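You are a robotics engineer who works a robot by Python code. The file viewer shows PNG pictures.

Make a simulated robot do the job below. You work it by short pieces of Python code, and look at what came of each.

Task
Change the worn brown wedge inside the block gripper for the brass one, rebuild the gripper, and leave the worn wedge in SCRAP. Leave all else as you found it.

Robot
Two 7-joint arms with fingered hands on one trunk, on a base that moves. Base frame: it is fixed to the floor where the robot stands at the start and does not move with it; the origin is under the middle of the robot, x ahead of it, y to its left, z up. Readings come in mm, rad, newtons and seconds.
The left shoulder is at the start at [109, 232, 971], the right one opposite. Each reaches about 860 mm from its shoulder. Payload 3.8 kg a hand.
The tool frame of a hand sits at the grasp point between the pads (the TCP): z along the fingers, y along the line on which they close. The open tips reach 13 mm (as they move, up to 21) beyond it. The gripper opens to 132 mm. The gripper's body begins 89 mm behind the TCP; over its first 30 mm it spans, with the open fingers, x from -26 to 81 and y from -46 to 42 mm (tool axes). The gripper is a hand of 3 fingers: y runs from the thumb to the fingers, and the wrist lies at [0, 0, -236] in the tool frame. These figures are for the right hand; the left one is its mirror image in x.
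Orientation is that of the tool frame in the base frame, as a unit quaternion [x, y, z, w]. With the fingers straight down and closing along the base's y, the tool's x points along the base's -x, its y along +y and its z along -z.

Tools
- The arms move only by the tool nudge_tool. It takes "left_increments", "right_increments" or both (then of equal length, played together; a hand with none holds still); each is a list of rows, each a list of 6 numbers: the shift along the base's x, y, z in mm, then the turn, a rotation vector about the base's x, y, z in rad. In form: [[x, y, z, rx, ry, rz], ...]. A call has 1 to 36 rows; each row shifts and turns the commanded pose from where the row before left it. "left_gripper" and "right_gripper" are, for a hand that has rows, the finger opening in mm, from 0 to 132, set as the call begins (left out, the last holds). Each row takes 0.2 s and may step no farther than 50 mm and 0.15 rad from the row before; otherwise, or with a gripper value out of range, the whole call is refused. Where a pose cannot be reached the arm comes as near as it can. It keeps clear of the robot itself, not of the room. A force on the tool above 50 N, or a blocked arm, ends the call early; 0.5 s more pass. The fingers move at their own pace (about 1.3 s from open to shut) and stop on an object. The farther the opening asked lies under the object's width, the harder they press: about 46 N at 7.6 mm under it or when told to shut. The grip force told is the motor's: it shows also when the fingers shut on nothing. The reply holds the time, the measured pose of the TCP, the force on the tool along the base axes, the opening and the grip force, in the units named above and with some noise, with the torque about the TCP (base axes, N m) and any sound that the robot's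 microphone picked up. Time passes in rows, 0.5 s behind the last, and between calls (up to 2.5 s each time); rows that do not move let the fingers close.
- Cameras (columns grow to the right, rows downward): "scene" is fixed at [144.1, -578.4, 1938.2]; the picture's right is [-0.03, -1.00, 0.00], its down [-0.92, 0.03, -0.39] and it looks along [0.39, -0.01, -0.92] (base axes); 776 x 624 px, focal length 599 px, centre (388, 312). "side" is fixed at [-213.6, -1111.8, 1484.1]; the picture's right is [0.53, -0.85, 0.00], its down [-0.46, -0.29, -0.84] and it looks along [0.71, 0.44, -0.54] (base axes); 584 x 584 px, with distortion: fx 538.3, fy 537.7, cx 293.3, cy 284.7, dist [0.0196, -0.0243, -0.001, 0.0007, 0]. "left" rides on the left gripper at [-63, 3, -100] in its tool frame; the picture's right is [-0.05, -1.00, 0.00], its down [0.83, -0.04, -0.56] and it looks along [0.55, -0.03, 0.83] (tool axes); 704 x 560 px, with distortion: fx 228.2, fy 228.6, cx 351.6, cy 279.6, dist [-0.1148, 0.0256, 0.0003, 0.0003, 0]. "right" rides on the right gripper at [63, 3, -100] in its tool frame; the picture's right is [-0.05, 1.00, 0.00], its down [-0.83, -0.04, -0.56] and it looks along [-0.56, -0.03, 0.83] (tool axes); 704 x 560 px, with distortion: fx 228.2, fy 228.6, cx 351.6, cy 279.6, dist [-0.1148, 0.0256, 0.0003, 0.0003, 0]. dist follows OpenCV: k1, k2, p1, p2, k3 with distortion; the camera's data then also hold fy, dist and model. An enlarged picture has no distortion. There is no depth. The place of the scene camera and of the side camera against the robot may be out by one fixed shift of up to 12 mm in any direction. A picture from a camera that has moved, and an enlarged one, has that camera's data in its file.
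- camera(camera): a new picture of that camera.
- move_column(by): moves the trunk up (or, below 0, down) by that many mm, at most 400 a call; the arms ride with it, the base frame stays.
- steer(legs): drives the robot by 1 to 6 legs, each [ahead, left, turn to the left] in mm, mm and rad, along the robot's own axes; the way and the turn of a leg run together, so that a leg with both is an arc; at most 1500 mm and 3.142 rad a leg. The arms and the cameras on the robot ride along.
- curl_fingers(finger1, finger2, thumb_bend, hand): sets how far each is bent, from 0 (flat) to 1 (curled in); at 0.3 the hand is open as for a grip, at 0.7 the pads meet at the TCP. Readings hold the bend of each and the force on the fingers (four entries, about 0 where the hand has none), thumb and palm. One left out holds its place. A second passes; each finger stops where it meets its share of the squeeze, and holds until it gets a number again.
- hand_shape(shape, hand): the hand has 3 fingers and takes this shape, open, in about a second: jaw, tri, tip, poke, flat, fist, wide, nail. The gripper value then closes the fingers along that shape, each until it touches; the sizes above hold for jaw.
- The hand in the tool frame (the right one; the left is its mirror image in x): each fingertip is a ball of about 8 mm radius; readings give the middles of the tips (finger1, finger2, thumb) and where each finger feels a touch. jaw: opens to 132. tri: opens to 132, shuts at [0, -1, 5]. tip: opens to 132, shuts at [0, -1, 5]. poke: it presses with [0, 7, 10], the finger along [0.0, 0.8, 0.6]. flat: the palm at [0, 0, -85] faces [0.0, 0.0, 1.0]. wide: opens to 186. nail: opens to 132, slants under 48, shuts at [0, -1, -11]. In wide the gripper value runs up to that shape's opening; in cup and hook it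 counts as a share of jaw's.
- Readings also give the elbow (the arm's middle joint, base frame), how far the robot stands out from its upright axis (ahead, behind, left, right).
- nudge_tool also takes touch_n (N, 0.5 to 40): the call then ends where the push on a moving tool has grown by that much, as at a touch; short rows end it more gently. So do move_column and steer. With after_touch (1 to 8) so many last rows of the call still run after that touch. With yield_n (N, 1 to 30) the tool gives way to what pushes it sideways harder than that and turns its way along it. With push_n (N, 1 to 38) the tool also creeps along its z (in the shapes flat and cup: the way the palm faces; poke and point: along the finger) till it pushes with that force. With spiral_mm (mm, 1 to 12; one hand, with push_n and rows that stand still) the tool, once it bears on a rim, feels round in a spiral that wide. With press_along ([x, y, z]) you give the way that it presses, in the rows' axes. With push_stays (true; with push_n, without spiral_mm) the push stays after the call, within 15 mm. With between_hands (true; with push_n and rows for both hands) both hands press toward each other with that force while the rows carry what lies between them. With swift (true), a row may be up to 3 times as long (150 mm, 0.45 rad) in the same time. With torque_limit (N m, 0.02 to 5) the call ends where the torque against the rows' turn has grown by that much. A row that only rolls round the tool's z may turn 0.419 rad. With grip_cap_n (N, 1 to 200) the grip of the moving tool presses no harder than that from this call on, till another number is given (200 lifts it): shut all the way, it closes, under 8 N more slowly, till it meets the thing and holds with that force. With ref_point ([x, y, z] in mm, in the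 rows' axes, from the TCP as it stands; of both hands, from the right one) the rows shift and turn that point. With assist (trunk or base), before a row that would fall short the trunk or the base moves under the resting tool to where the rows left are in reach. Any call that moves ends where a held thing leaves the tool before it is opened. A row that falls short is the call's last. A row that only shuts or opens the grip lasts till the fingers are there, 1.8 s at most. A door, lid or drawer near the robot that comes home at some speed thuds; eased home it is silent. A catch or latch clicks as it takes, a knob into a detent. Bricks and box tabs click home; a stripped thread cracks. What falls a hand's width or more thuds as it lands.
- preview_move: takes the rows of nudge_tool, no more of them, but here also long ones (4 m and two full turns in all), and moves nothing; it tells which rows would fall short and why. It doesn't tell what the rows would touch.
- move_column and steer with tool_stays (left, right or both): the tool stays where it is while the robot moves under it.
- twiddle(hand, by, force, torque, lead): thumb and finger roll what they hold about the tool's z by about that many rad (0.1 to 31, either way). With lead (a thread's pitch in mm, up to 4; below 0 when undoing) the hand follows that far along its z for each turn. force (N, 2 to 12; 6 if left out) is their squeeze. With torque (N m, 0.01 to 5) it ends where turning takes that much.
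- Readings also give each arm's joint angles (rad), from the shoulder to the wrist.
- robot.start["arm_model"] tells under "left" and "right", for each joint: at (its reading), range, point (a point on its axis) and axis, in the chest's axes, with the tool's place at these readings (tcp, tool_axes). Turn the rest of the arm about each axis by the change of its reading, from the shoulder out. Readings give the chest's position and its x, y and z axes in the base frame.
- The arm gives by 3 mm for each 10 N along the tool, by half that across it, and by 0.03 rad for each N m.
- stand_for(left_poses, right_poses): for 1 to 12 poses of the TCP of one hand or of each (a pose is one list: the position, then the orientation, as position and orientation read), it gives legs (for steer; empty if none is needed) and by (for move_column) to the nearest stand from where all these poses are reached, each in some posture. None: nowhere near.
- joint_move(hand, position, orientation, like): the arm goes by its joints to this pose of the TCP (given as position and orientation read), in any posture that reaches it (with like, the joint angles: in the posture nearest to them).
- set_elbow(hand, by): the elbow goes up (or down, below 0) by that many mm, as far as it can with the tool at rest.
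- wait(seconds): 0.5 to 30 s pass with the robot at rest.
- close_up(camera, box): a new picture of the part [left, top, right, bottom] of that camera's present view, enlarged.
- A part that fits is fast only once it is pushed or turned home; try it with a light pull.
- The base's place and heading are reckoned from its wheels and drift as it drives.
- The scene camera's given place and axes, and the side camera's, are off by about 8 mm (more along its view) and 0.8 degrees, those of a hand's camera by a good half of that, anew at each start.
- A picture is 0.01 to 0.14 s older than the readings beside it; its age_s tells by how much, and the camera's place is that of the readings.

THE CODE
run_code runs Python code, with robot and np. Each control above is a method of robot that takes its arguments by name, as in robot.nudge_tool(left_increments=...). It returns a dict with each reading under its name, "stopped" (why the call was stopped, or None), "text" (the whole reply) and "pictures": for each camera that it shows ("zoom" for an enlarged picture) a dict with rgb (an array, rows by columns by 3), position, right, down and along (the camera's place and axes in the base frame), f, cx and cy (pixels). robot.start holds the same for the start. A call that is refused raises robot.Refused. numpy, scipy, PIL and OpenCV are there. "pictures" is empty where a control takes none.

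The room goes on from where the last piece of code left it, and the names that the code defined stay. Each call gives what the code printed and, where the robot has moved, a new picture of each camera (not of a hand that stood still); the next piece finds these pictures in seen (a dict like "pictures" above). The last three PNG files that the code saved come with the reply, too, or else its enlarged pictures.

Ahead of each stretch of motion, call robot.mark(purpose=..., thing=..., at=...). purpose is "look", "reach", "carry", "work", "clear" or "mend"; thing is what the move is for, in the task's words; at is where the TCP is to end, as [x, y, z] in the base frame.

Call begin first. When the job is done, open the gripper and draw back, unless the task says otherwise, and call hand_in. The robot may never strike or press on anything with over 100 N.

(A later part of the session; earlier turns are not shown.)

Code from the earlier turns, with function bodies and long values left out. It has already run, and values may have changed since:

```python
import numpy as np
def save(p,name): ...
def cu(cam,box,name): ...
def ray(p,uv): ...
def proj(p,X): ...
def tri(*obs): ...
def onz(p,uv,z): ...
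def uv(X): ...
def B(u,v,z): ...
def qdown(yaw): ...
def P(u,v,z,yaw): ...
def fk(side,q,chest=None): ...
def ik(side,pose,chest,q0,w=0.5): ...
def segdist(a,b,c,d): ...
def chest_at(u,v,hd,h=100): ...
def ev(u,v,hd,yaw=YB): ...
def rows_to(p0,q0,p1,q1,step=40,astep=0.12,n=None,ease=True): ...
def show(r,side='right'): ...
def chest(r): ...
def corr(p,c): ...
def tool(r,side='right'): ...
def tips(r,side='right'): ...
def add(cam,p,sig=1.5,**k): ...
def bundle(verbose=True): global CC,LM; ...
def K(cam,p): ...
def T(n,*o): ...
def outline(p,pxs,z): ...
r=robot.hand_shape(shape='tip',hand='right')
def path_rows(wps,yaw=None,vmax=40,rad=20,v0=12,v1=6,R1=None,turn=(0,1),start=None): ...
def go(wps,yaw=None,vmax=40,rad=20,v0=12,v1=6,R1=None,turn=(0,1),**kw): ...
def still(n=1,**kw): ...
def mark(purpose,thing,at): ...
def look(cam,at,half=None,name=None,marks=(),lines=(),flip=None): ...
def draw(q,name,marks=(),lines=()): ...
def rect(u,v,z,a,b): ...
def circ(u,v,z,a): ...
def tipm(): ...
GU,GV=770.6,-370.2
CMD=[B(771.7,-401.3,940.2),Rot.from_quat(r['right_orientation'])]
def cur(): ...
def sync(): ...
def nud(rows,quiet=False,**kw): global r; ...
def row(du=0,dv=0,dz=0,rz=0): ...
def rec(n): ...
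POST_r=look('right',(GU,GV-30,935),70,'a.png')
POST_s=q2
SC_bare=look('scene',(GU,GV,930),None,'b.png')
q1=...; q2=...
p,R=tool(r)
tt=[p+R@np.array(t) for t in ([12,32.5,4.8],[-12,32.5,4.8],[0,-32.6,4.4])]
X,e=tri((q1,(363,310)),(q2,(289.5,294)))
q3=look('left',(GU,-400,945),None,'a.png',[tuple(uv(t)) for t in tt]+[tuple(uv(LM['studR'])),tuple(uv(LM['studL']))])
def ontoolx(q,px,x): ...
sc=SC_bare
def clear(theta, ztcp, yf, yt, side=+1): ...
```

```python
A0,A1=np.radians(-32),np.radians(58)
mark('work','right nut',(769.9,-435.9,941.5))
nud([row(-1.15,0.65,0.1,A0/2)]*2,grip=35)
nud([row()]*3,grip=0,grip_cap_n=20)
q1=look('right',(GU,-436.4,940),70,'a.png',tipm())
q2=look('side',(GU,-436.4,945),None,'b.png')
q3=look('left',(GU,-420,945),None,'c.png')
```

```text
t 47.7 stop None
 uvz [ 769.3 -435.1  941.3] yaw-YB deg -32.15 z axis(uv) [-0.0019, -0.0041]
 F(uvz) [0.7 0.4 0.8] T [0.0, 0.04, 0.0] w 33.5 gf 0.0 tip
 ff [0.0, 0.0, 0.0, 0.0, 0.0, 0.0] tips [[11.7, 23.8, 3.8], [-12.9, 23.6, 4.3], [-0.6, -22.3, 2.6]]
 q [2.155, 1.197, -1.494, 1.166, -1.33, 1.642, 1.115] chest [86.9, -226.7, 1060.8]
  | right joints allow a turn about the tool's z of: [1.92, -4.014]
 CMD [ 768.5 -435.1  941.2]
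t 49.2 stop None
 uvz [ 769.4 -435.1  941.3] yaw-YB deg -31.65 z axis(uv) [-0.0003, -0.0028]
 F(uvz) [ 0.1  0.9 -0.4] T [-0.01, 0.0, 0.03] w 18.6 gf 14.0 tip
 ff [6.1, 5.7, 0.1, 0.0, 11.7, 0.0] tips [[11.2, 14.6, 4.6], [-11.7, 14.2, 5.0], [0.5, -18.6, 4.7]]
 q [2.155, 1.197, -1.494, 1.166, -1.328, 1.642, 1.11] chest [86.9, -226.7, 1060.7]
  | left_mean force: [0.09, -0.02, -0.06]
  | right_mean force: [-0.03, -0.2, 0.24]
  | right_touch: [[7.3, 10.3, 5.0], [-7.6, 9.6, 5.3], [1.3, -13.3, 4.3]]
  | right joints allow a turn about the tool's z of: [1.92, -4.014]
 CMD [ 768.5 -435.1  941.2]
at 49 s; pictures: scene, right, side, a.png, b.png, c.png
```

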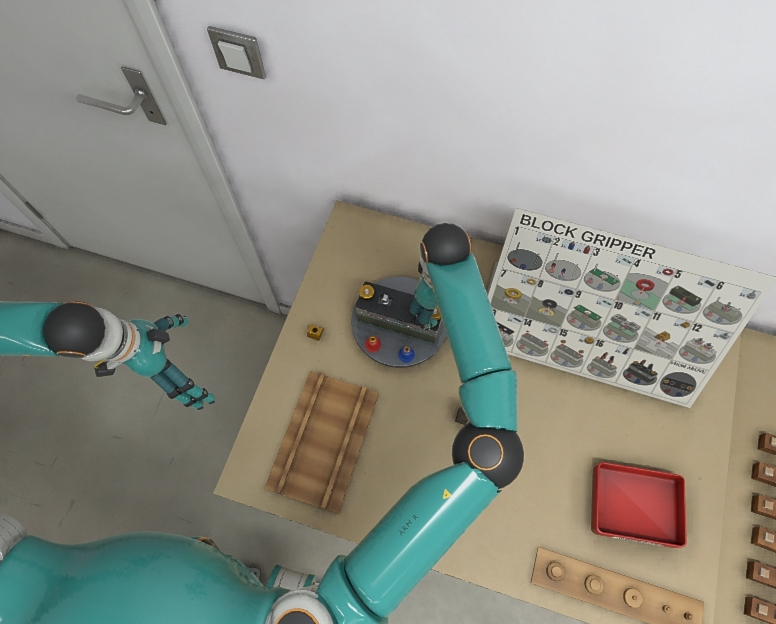

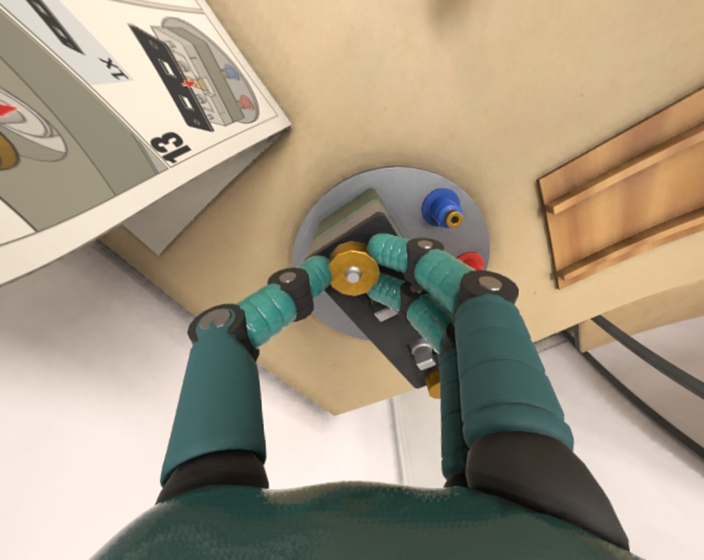

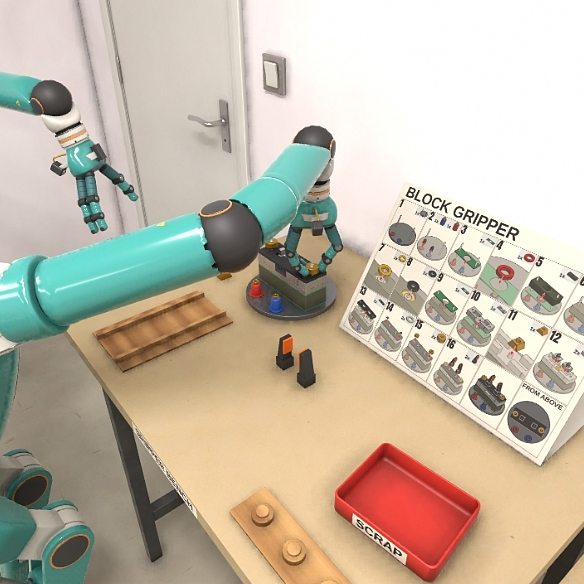

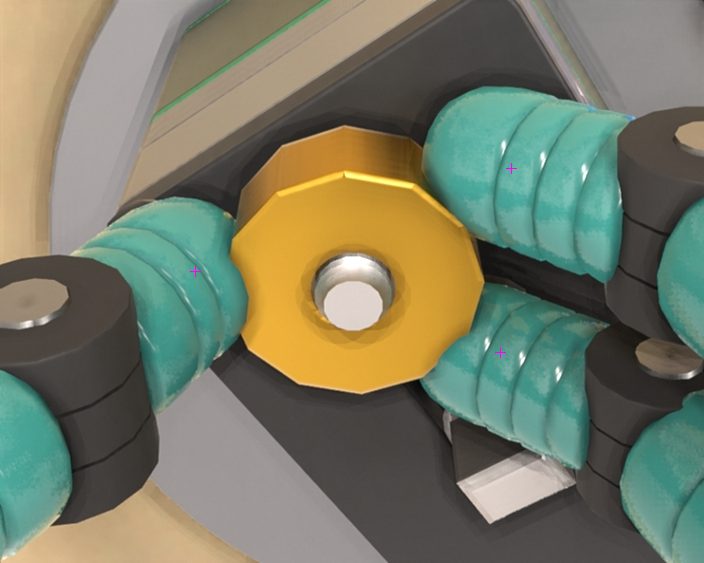

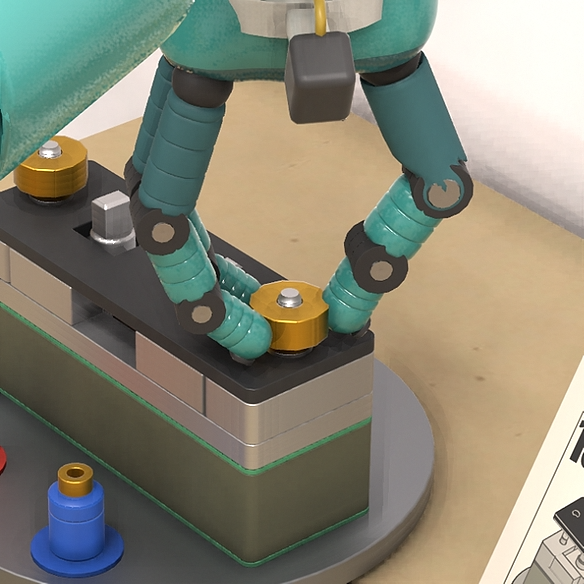

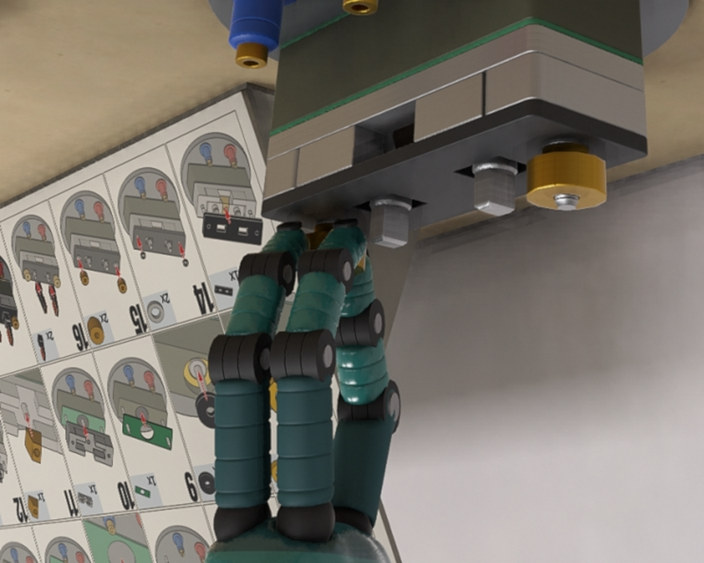

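```python
NUT0=dict(r=q1,s=q2,l=q3)
nud([row(0,0,0.05,(A1-A0)/8)]*8,torque_limit=0.8)
print(r['right_wrist_torque'])
q1=look('right',(GU,-436.4,940),70,'a.png')
q2=look('side',(GU,-436.4,945),None,'b.png')
q3=look('left',(GU,-420,945),None,'c.png')
```

```text
t 51.3 stop None
 uvz [ 768.7 -435.1  942.6] yaw-YB deg 57.91 z axis(uv) [0.0037, -0.0024]
 F(uvz) [-1.5  0.3 -1.1] T [-0.02, 0.0, -0.01] w 17.3 gf 20.5 tip
 ff [9.1, 10.8, 0.0, 0.0, 16.7, 0.0] tips [[12.3, 14.0, 5.4], [-11.4, 12.6, 5.3], [0.5, -18.6, 4.7]]
 q [2.142, 1.203, -1.44, 1.169, -1.356, 1.67, -0.449] chest [85.9, -226.3, 1056.3]
  | right_touch: [[7.0, 11.0, 4.9], [-8.3, 8.7, 4.5], [1.0, -12.5, 4.9]]
  | right joints allow a turn about the tool's z of: [3.491, -2.443]
 CMD [ 768.5 -435.1  941.6]
[-0.02, 0.0, -0.01]
at 51 s; pictures: scene, right, side, a.png, b.png, c.png
```

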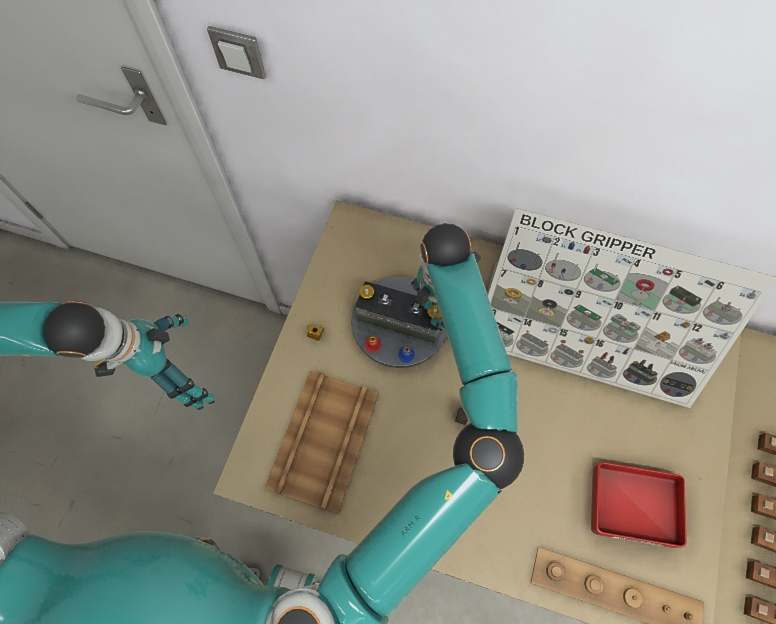

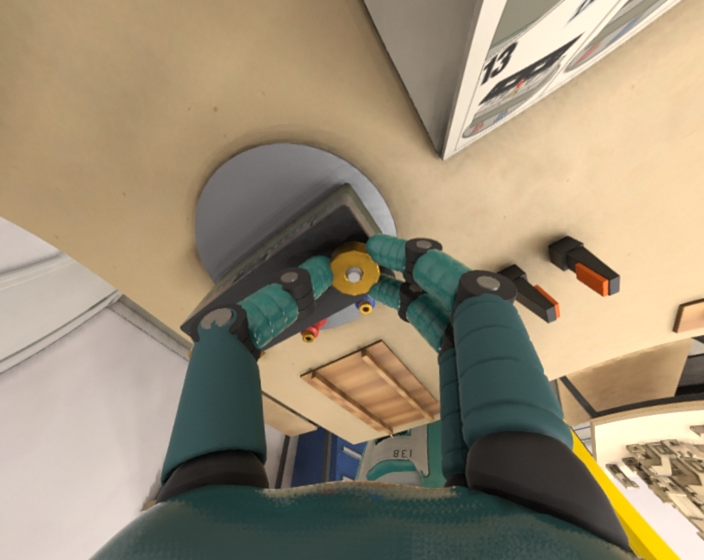

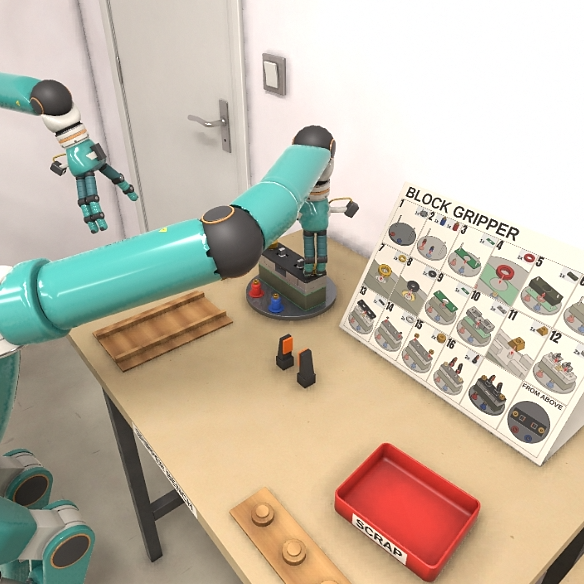

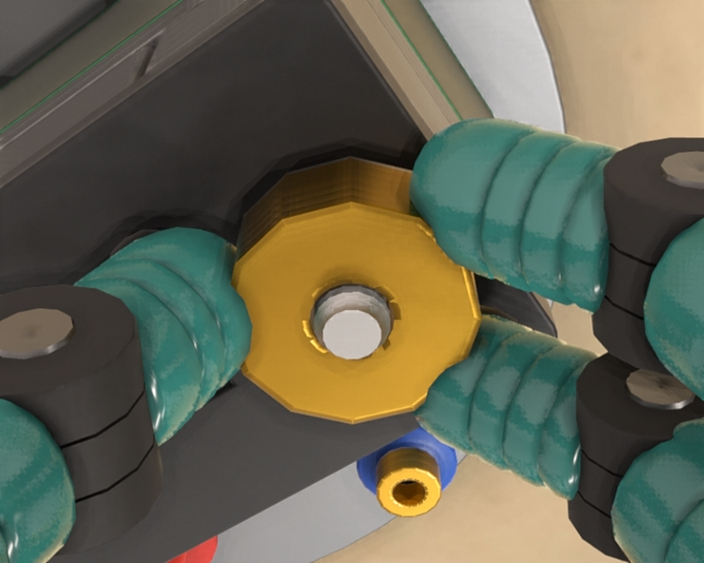

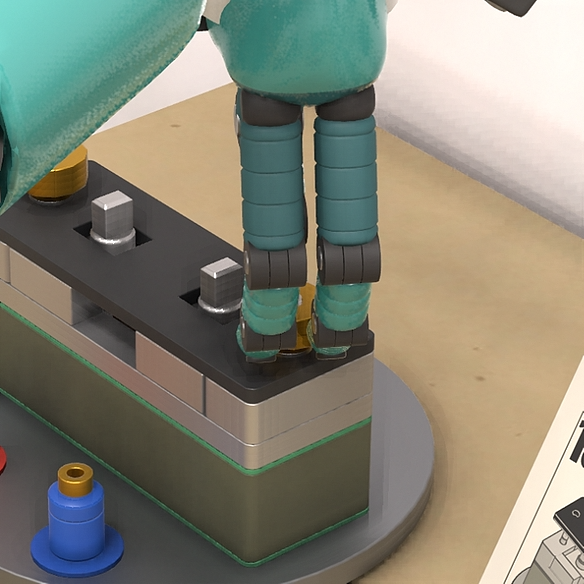

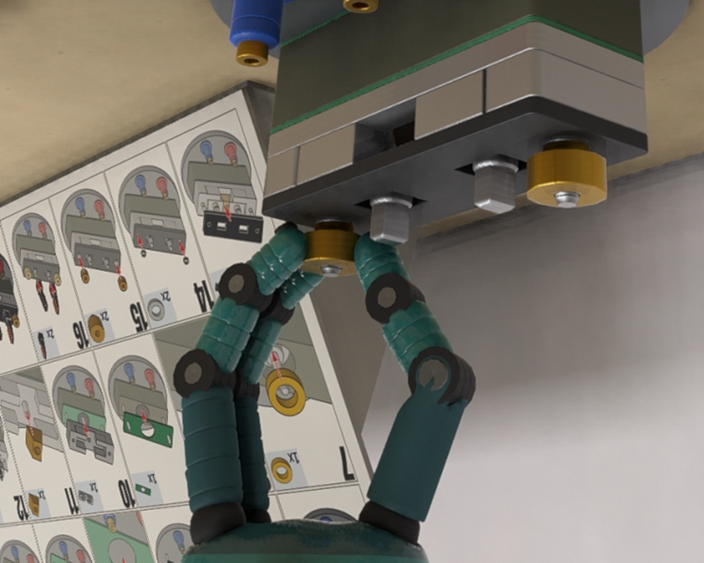

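```python
def meanF(): return uv(np.array(r['right_mean force']))
nud([row(dz=2.0)]+[row()]*2,touch_n=10)
print(meanF())
q1=look('right',(GU,-436.4,940),70,'a.png')
```

```text
t 52.0 stop None
 uvz [ 768.8 -435.1  943. ] yaw-YB deg 57.91 z axis(uv) [-0.0004, -0.004]
 F(uvz) [-1.2  0.2 -3.4] T [0.02, 0.0, -0.04] w 17.3 gf 20.0 tip
 ff [8.7, 10.8, 0.2, 0.1, 16.3, 0.0] tips [[12.3, 14.0, 5.4], [-11.4, 12.6, 5.3], [0.5, -18.6, 4.7]]
 q [2.142, 1.201, -1.44, 1.168, -1.356, 1.674, -0.449] chest [86.2, -226.4, 1056.3]
  | left_mean force: [0.04, -0.22, 0.53]
  | right_mean force: [-1.15, 1.22, -3.77]
  | right_touch: [[6.8, 11.8, 5.2], [-7.9, 9.5, 5.0], [0.6, -12.1, 3.2]]
  | right joints allow a turn about the tool's z of: [3.491, -2.443]
 CMD [ 768.5 -435.1  943.6]
[-1.5  0.8 -3.8]
at 52 s; pictures: scene, side, a.png
```

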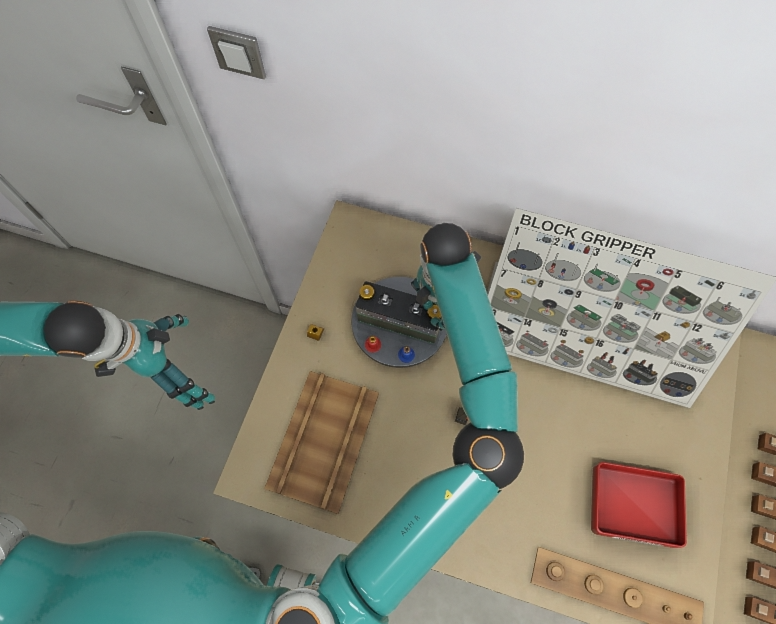

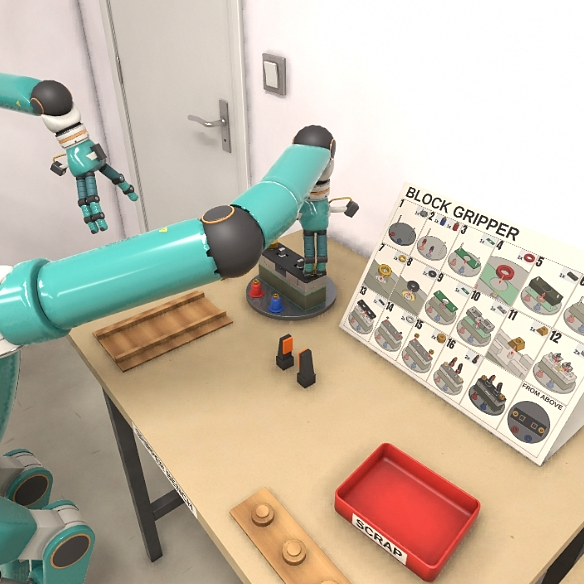

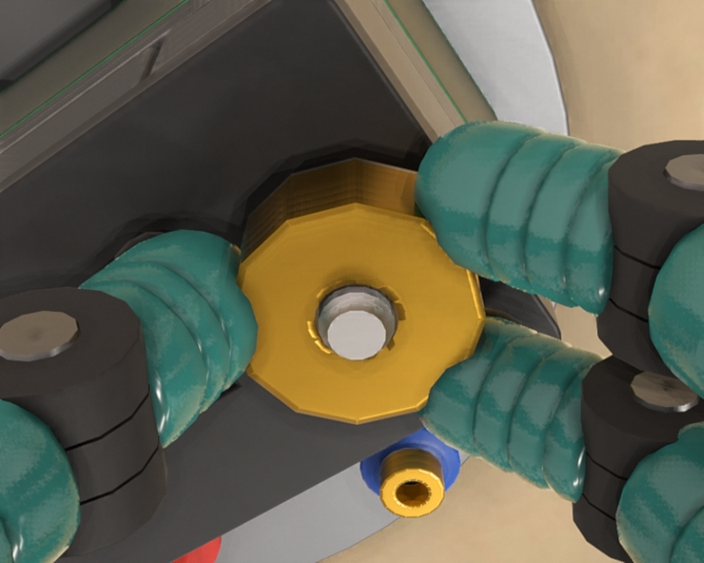

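```python
def undo_stroke(lead=0.4,pull=2.0,span=np.radians(90)):
    nud([row(dz=-pull)]+[row(rz=-span/4)]*4,grip=33,quiet=True)
    if r['stopped']: show(r);return None
    nud([row()]+[row(0,0,(lead+pull)/4,span/4)]*4+[row()]*2,grip=0,grip_cap_n=20,quiet=True)
    h=[l for l in r['text'].split('\n') if 'heard' in l]
    print(r['time_s'],uv(np.array(r['right_position'])),'cmd',uv(CMD[0]),'F',meanF(),'T',r['right_wrist_torque'],'w',r['right_gripper_width'],r['right_gripper_force'],h,r['stopped'])
    return None if r['stopped'] else meanF()[2]
for i in range(4):
    f=undo_stroke()
    if f is None or f>-1.8: break
q1=look('right',(GU,-436.4,940),70,'a.png')
q3=look('left',(GU,-420,945),None,'c.png')
```

```text
55.8 [ 768.9 -435.6  942.7] cmd [ 768.5 -435.1  944. ] F [ 2.2  1.7 -4.1] T [-0.01, -0.01, -0.07] w 16.5 19.8 [] None
59.3 [ 769.4 -436.   943.7] cmd [ 768.5 -435.1  944.4] F [-0.6  2.9 -5.1] T [0.04, 0.01, -0.02] w 15.7 20.3 [] None
62.8 [ 769.6 -436.2  943.4] cmd [ 768.5 -435.1  944.8] F [-2.3  0.5 -4.4] T [-0.02, 0.05, -0.02] w 17.1 19.8 [] None
66.3 [ 769.  -434.5  943.6] cmd [ 768.5 -435.1  945.2] F [-1.7  3.  -3.9] T [0.02, 0.0, -0.04] w 15.1 20.2 [] None
at 66 s; pictures: scene, side, a.png, c.png
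```

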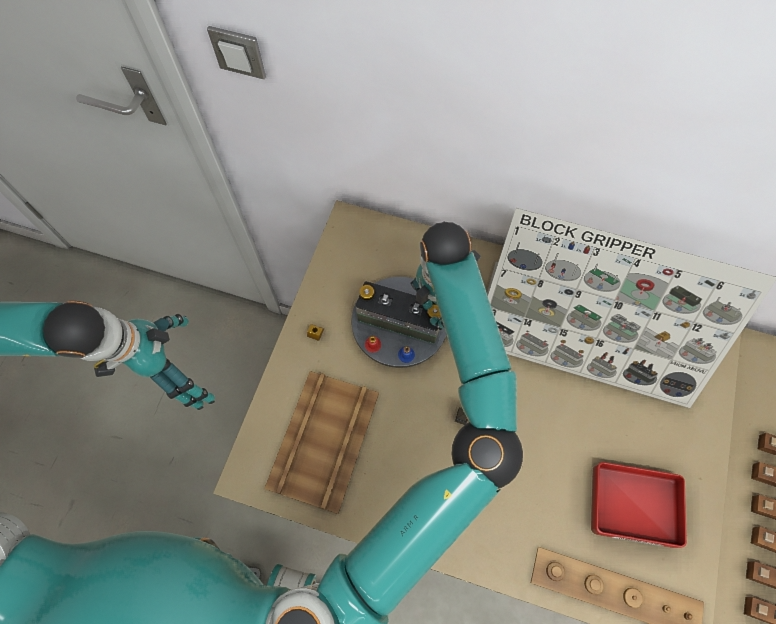

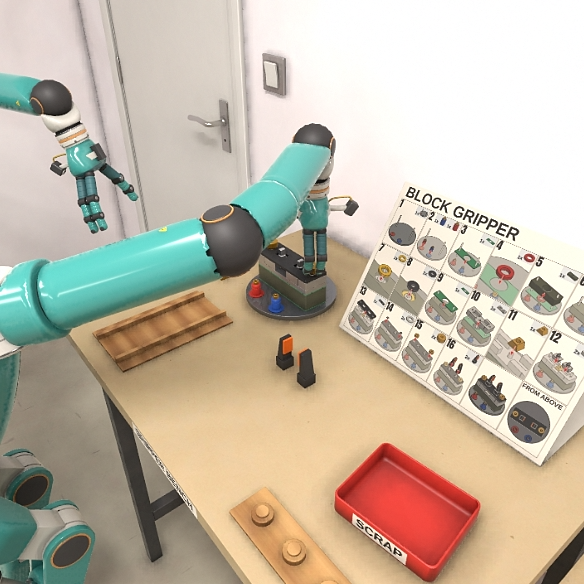

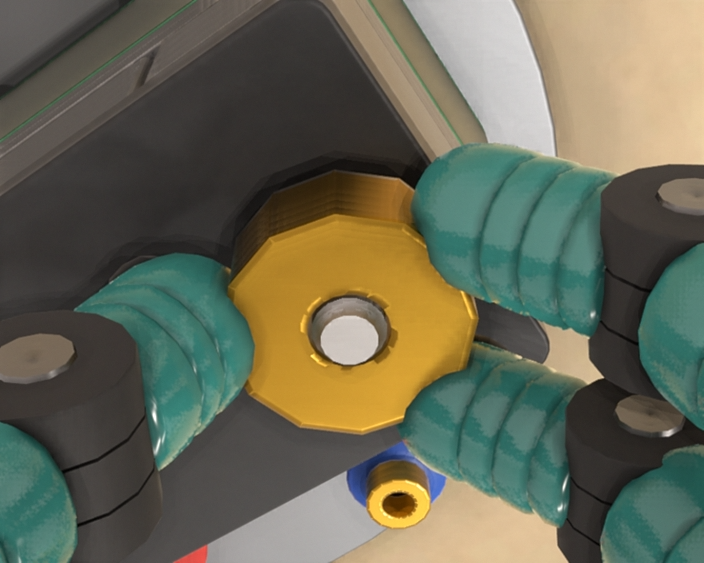

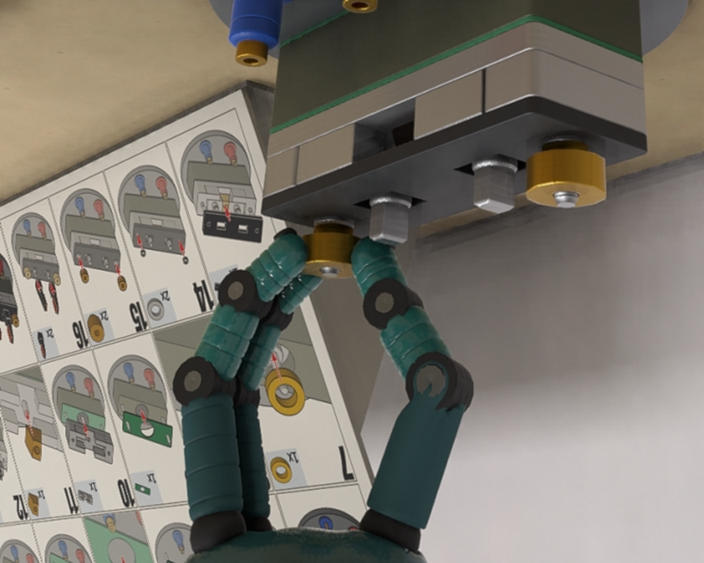

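```python
nR=5
for i in range(6):
    f=undo_stroke(lead=0.3);nR+=1
    if f is None or f>-1.8: break
print(nR)
q1=look('right',(GU,-436.4,942),70,'a.png')
q3=look('left',(GU,-420,945),None,'c.png')
```

```text
69.8 [ 768.4 -435.5  944.3] cmd [ 768.5 -435.1  945.5] F [-2.7  2.4 -3.4] T [-0.01, -0.03, -0.04] w 18.8 19.5 [] None
73.6 [ 768.  -435.7  945.7] cmd [ 768.5 -435.1  945.8] F [-2.5  2.4 -3.8] T [0.02, 0.04, -0.04] w 18.4 19.9 [] None
77.6 [ 768.2 -434.1  945.8] cmd [ 768.5 -435.1  946.1] F [-1.5  0.8 -3.7] T [0.01, 0.01, -0.01] w 17.2 19.9 [] None
81.3 [ 768.1 -433.8  945.8] cmd [ 768.5 -435.1  946.4] F [-2.7  2.5 -3.6] T [0.01, 0.04, -0.02] w 16.6 20.2 [] None
84.7 [ 769.9 -434.9  947.3] cmd [ 768.5 -435.1  946.7] F [ 0.6  1.5 -4. ] T [-0.01, 0.02, -0.01] w 14.8 19.9 [] None
88.7 [ 769.4 -435.2  945.6] cmd [ 768.5 -435.1  947. ] F [-0.3  1.6 -4.4] T [0.02, -0.01, -0.01] w 17.0 19.7 [] None
11
at 89 s; pictures: scene, side, a.png, c.png
```

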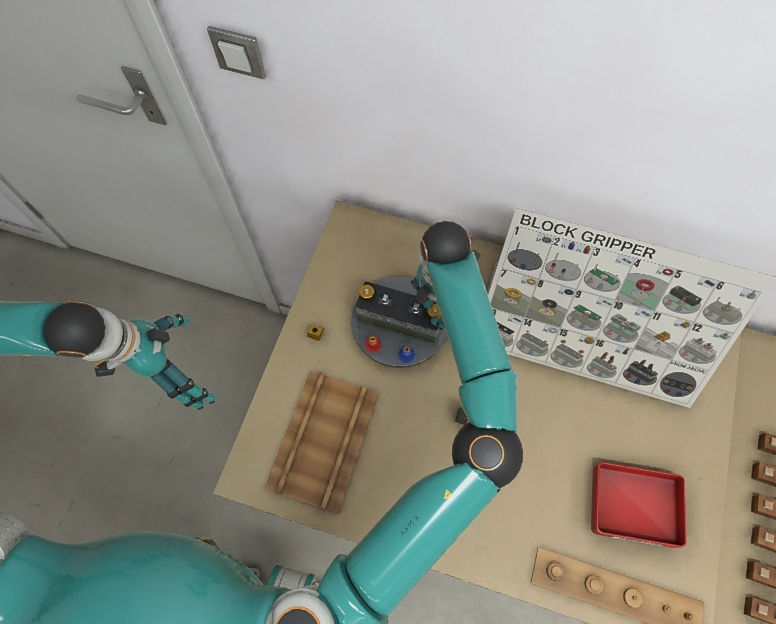

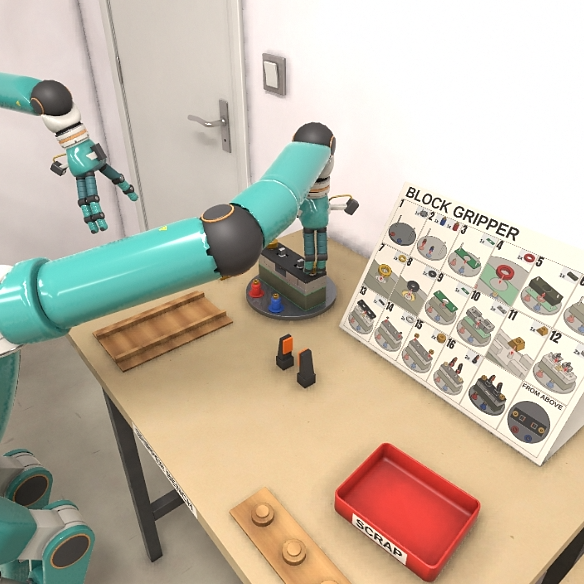

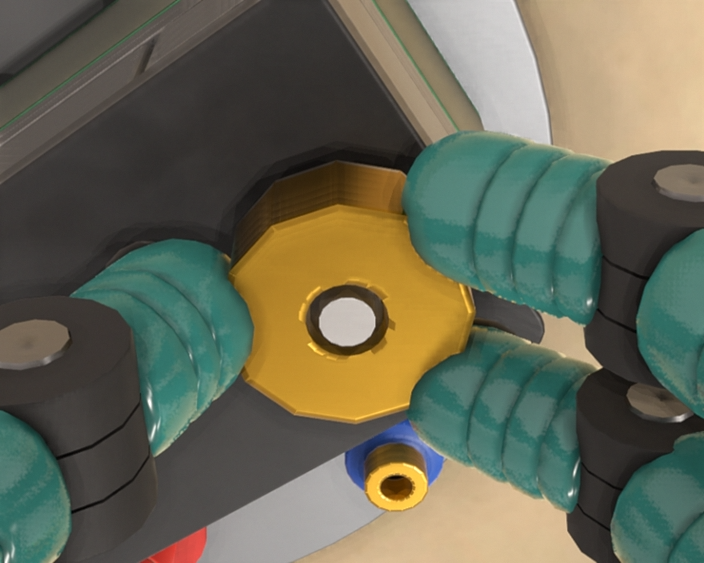

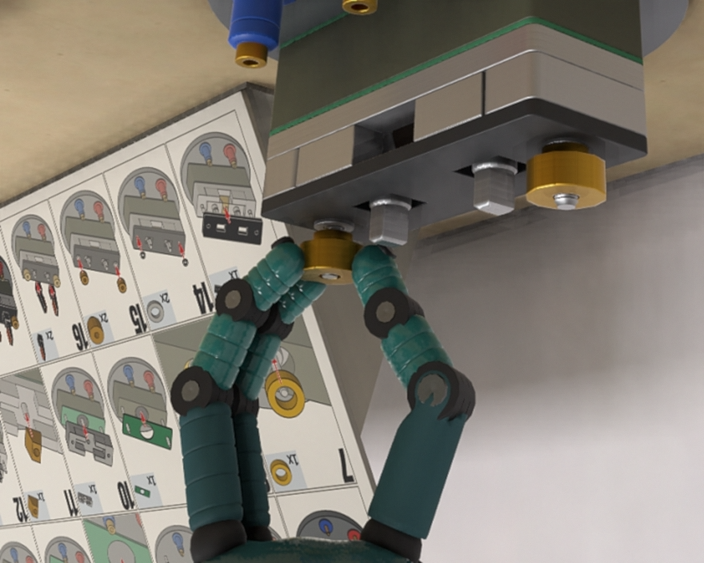

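```python
for z in (944,945.5,947,948.5,950):
    a=np.array([clear(np.radians(t),z,24.7,24.7) for t in range(-180,180,5)]);b=np.array([clear(np.radians(t),z,13.5,18.5) for t in range(-180,180,5)])
    print(z,'open',a.min(0),'shut',b.min(0))
show(r)
for a in (-150,-120,170,200):
    print(a,robot.preview_move(right_increments=[row(rz=np.radians(a-58)/12)]*12)['text'][:200])
```

```text
944 open [-4.2 -4.2 -2.5] shut [2.5 2.5 3.7]
945.5 open [-3.4 -3.4 -2.5] shut [3.6 3.6 3.7]
947 open [-3.4 -3.4 -2.4] shut [4.7 4.7 3.7]
948.5 open [-3.4 -3.4 -1.7] shut [5.7 5.7 3.9]
950 open [-2.4 -2.4 -0.4] shut [6.6 6.6 4.4]
t 88.7 stop None
 uvz [ 769.4 -435.2  945.6] yaw-YB deg 58.17 z axis(uv) [0.006, -0.0007]
 F(uvz) [-0.   0.9 -4.3] T [0.02, -0.01, -0.01] w 17.0 gf 19.7 tip
 ff [9.2, 9.9, 0.0, 0.0, 17.6, 0.0] tips [[11.5, 15.0, 5.5], [-12.0, 14.5, 5.0], [-0.7, -16.5, 3.9]]
 q [2.142, 1.199, -1.428, 1.164, -1.361, 1.679, -0.452] chest [86.7, -226.6, 1058.0]
  | left_mean force: [0.2, 0.5, -0.04]
  | right_mean force: [0.27, 1.59, -4.44]
  | right_touch: [[8.1, 11.7, 5.3], [-6.7, 10.7, 5.5], [-0.6, -11.3, 4.1]]
  | right joints allow a turn about the tool's z of: [3.491, -2.443]
-150 every row is in reach
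right fingertips at the last pose, as now bent (base frame): [[596.0, -650.0, 943.0], [600.0, -673.0, 943.0], [567.0, -668.0, 944.0]]
-120 every row is in reach
right fingertips at the last pose, as now bent (base frame): [[587.0, -646.0, 943.0], [603.0, -664.0, 943.0], [571.0, -676.0, 944.0]]
170 every row is in reach
right fingertips at the last pose, as now bent (base frame): [[602.0, -661.0, 943.0], [591.0, -682.0, 943.0], [569.0, -656.0, 944.0]]
200 every row is in reach
right fingertips at the last pose, as now bent (base frame): [[598.0, -652.0, 943.0], [599.0, -676.0, 943.0], [566.0, -665.0, 944.0]]
at 89 s; pictures: scene, side
```

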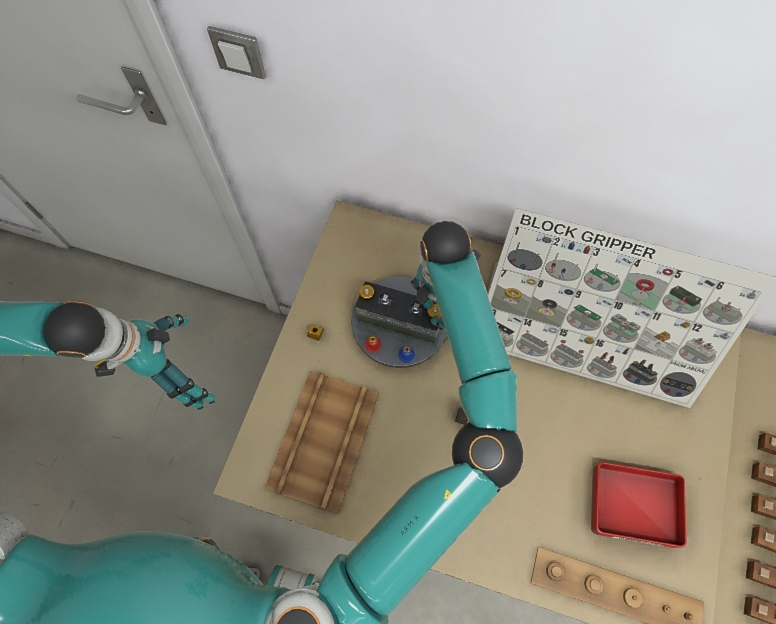

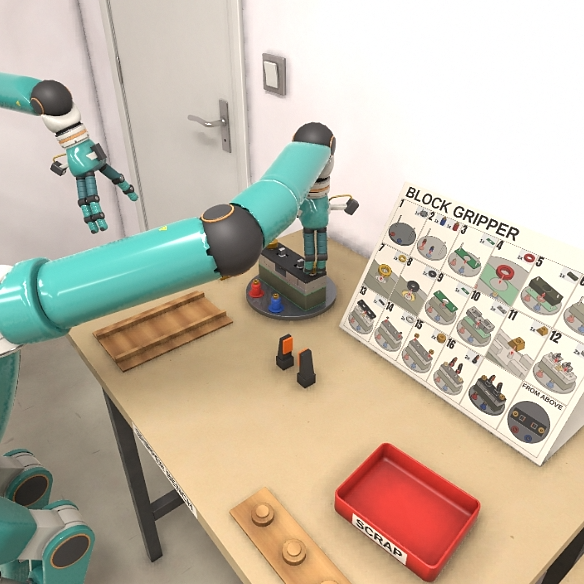

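```python
def rep():
    h=[l for l in r['text'].split('\n') if 'heard' in l]
    print(r['time_s'],uv(np.array(r['right_position'])),'cmd',uv(CMD[0]),'F',meanF() if 'right_mean force' in r else uv(np.array(r['right_wrist_force'])),'T',r['right_wrist_torque'],'w',r['right_gripper_width'],r['right_gripper_force'],h,r['stopped'])
nud([row(0,0,0.5/7,np.radians(147)/7)]*7+[row()]*2,torque_limit=0.5,quiet=True);rep();turnR=990+147
q1=look('right',(GU,-436.4,942),70,'a.png')
q2=look('side',(GU,-436.4,945),None,'b.png')
q3=look('left',(GU,-420,945),None,'c.png')
```

```text
90.9 [ 769.2 -436.6  946.7] cmd [ 768.5 -435.1  947.5] F [-3.8 -1.  -2.8] T [0.0, -0.01, -0.06] w 16.9 19.8 [] None
at 91 s; pictures: scene, right, side, a.png, b.png, c.png
```

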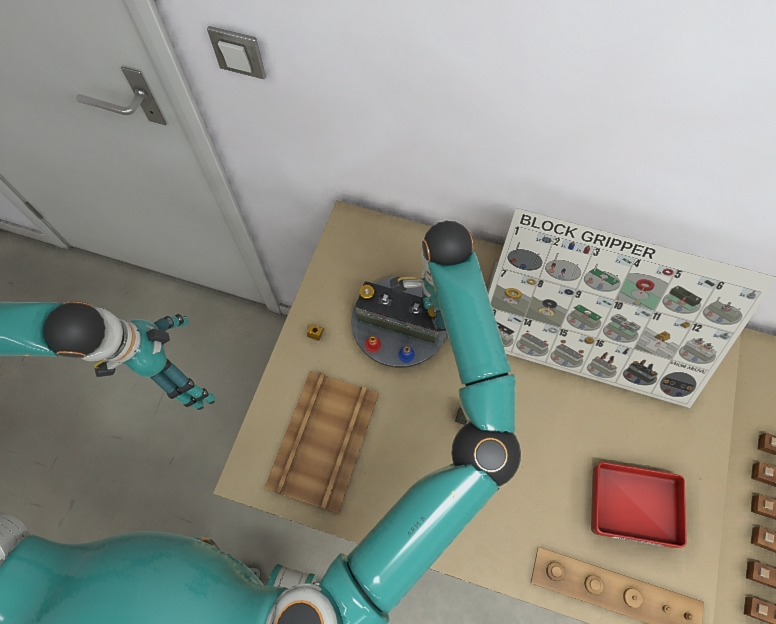

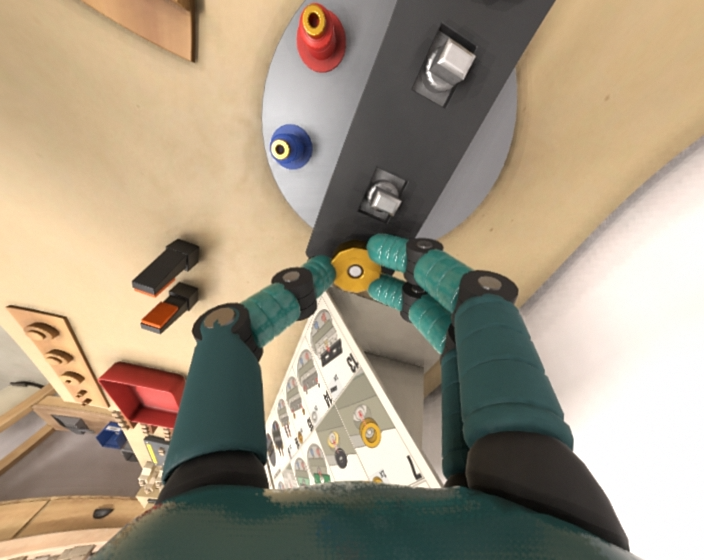

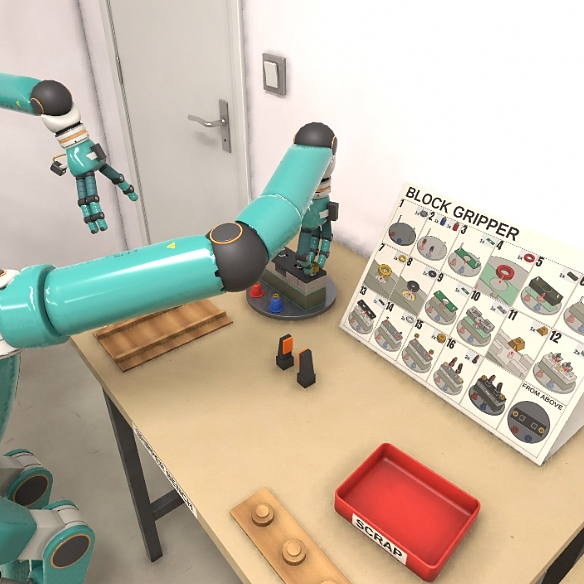

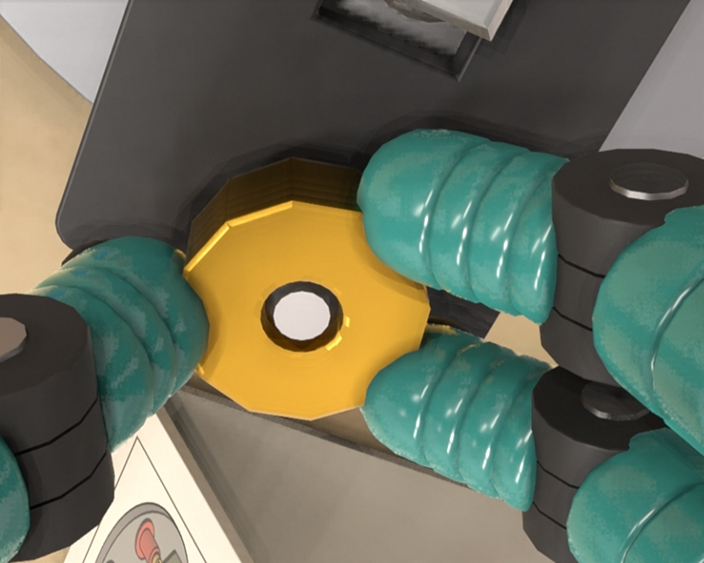

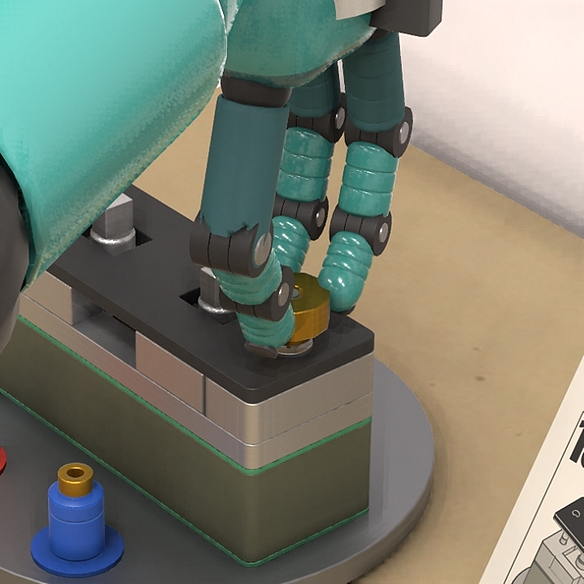

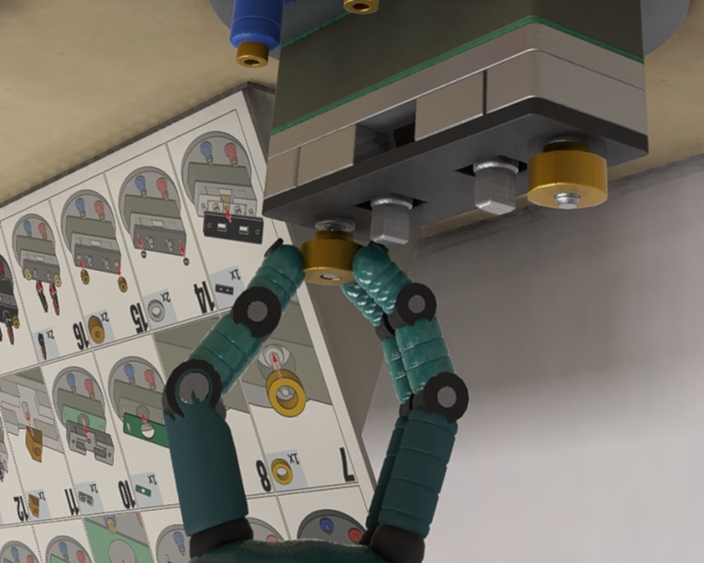

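```python
def long_undo(back,fwd,pull=2.0,zlift=957,gz=None):
    z0=uv(CMD[0])[2];zg=z0-pull if gz is None else gz;up=max(zlift-z0,0);dn=z0+up-zg;n=10
    dzs=[up*.45,up*.45,up*.1,0,0,0,0,-dn*.25,-dn*.4,-dn*.35]
    nud([row()]+[row(0,0,d,-np.radians(back)/n) for d in dzs],grip=33,quiet=True)
    if r['stopped']: show(r);return None
    lead=1.25*fwd/360
    nud([row()]+[row(0,0,(lead+pull)/n,np.radians(fwd)/n)]*n+[row()]*2,grip=0,grip_cap_n=20,quiet=True);rep()
    return None if r['stopped'] else meanF()[2]
f=long_undo(235,220);turnR+=220
for i in range(2):
    if f is None or f>-1.8: break
    f=long_undo(220,220);turnR+=220
print(turnR)
q1=look('right',(GU,-436.4,945),70,'a.png')
q3=look('left',(GU,-420,945),None,'c.png')
```

```text
Traceback (most recent call last):
  File "code45", line 9, in <module>
    f=long_undo(235,220);turnR+=220
  File "code45", line 4, in long_undo
    nud([row()]+[row(0,0,d,-np.radians(back)/n) for d in dzs],grip=33,quiet=True)
    ~~~^^^^^^^^^^^^^^^^^^^^^^^^^^^^^^^^^^^^^^^^^^^^^^^^^^^^^^^^^^^^^^^^^^^^^^^^^^
  File "code29", line 8, in nud
    r=robot.nudge_tool(right_increments=rows,**kw)
Refused: row 2 steps farther than a row can; nothing moved
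at 91 s; pictures: scene, side
```

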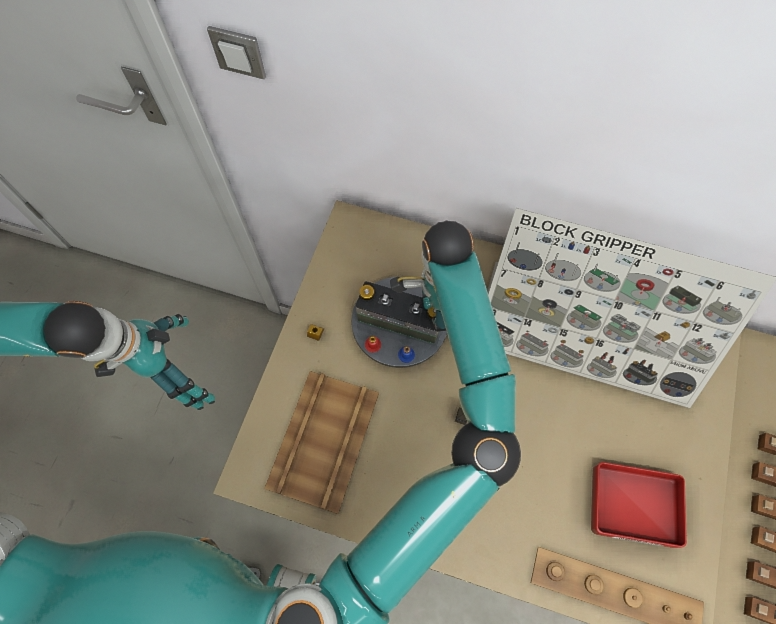

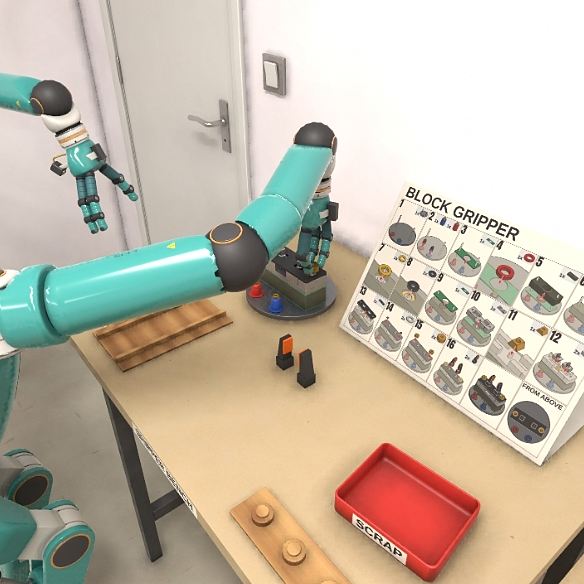

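```python
def rewind(ang,zlift,zg,grip=33):
    z0=uv(CMD[0])[2];up=max(zlift-z0,0);s=np.sign(ang);rest=ang-s*0.28;n=int(np.ceil(abs(rest)/0.405))
    nud([row(),row(0,0,up,s*0.14)]+[row(rz=rest/n)]*n+[row(0,0,zg-z0-up,s*0.14)],grip=grip,quiet=True)
def long_undo(back,fwd,pull=2.0,zlift=957):
    rewind(-np.radians(back),zlift,uv(CMD[0])[2]-pull)
    if r['stopped']: show(r);return None
    lead=1.25*fwd/360;n=int(np.ceil(np.radians(fwd)/0.39))
    nud([row()]+[row(0,0,(lead+pull)/n,np.radians(fwd)/n)]*n+[row()]*2,grip=0,grip_cap_n=20,quiet=True);rep()
    return None if r['stopped'] else meanF()[2]
f=long_undo(235,220);turnR+=220
for i in range(2):
    if f is None or f>-1.8: break
    f=long_undo(220,220);turnR+=220
print(turnR)
q1=look('right',(GU,-436.4,945),70,'a.png')
q3=look('left',(GU,-420,945),None,'c.png')
```

```text
98.6 [ 768.4 -437.7  947.1] cmd [ 768.5 -435.1  948.3] F [-1.9 -1.3 -2.3] T [0.0, -0.01, -0.05] w 18.6 19.9 [] None
105.6 [ 770.1 -437.1  949.5] cmd [ 768.5 -435.1  949. ] F [ 0.5 -1.5 -2.9] T [0.02, -0.04, -0.04] w 18.1 20.4 [] None
112.8 [ 769.2 -436.4  951.7] cmd [ 768.5 -435.1  949.8] F [-0.8 -1.7 -0.1] T [-0.02, 0.02, -0.01] w 17.8 19.9 [] None
1797
at 113 s; pictures: scene, right, side, a.png, c.png
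```

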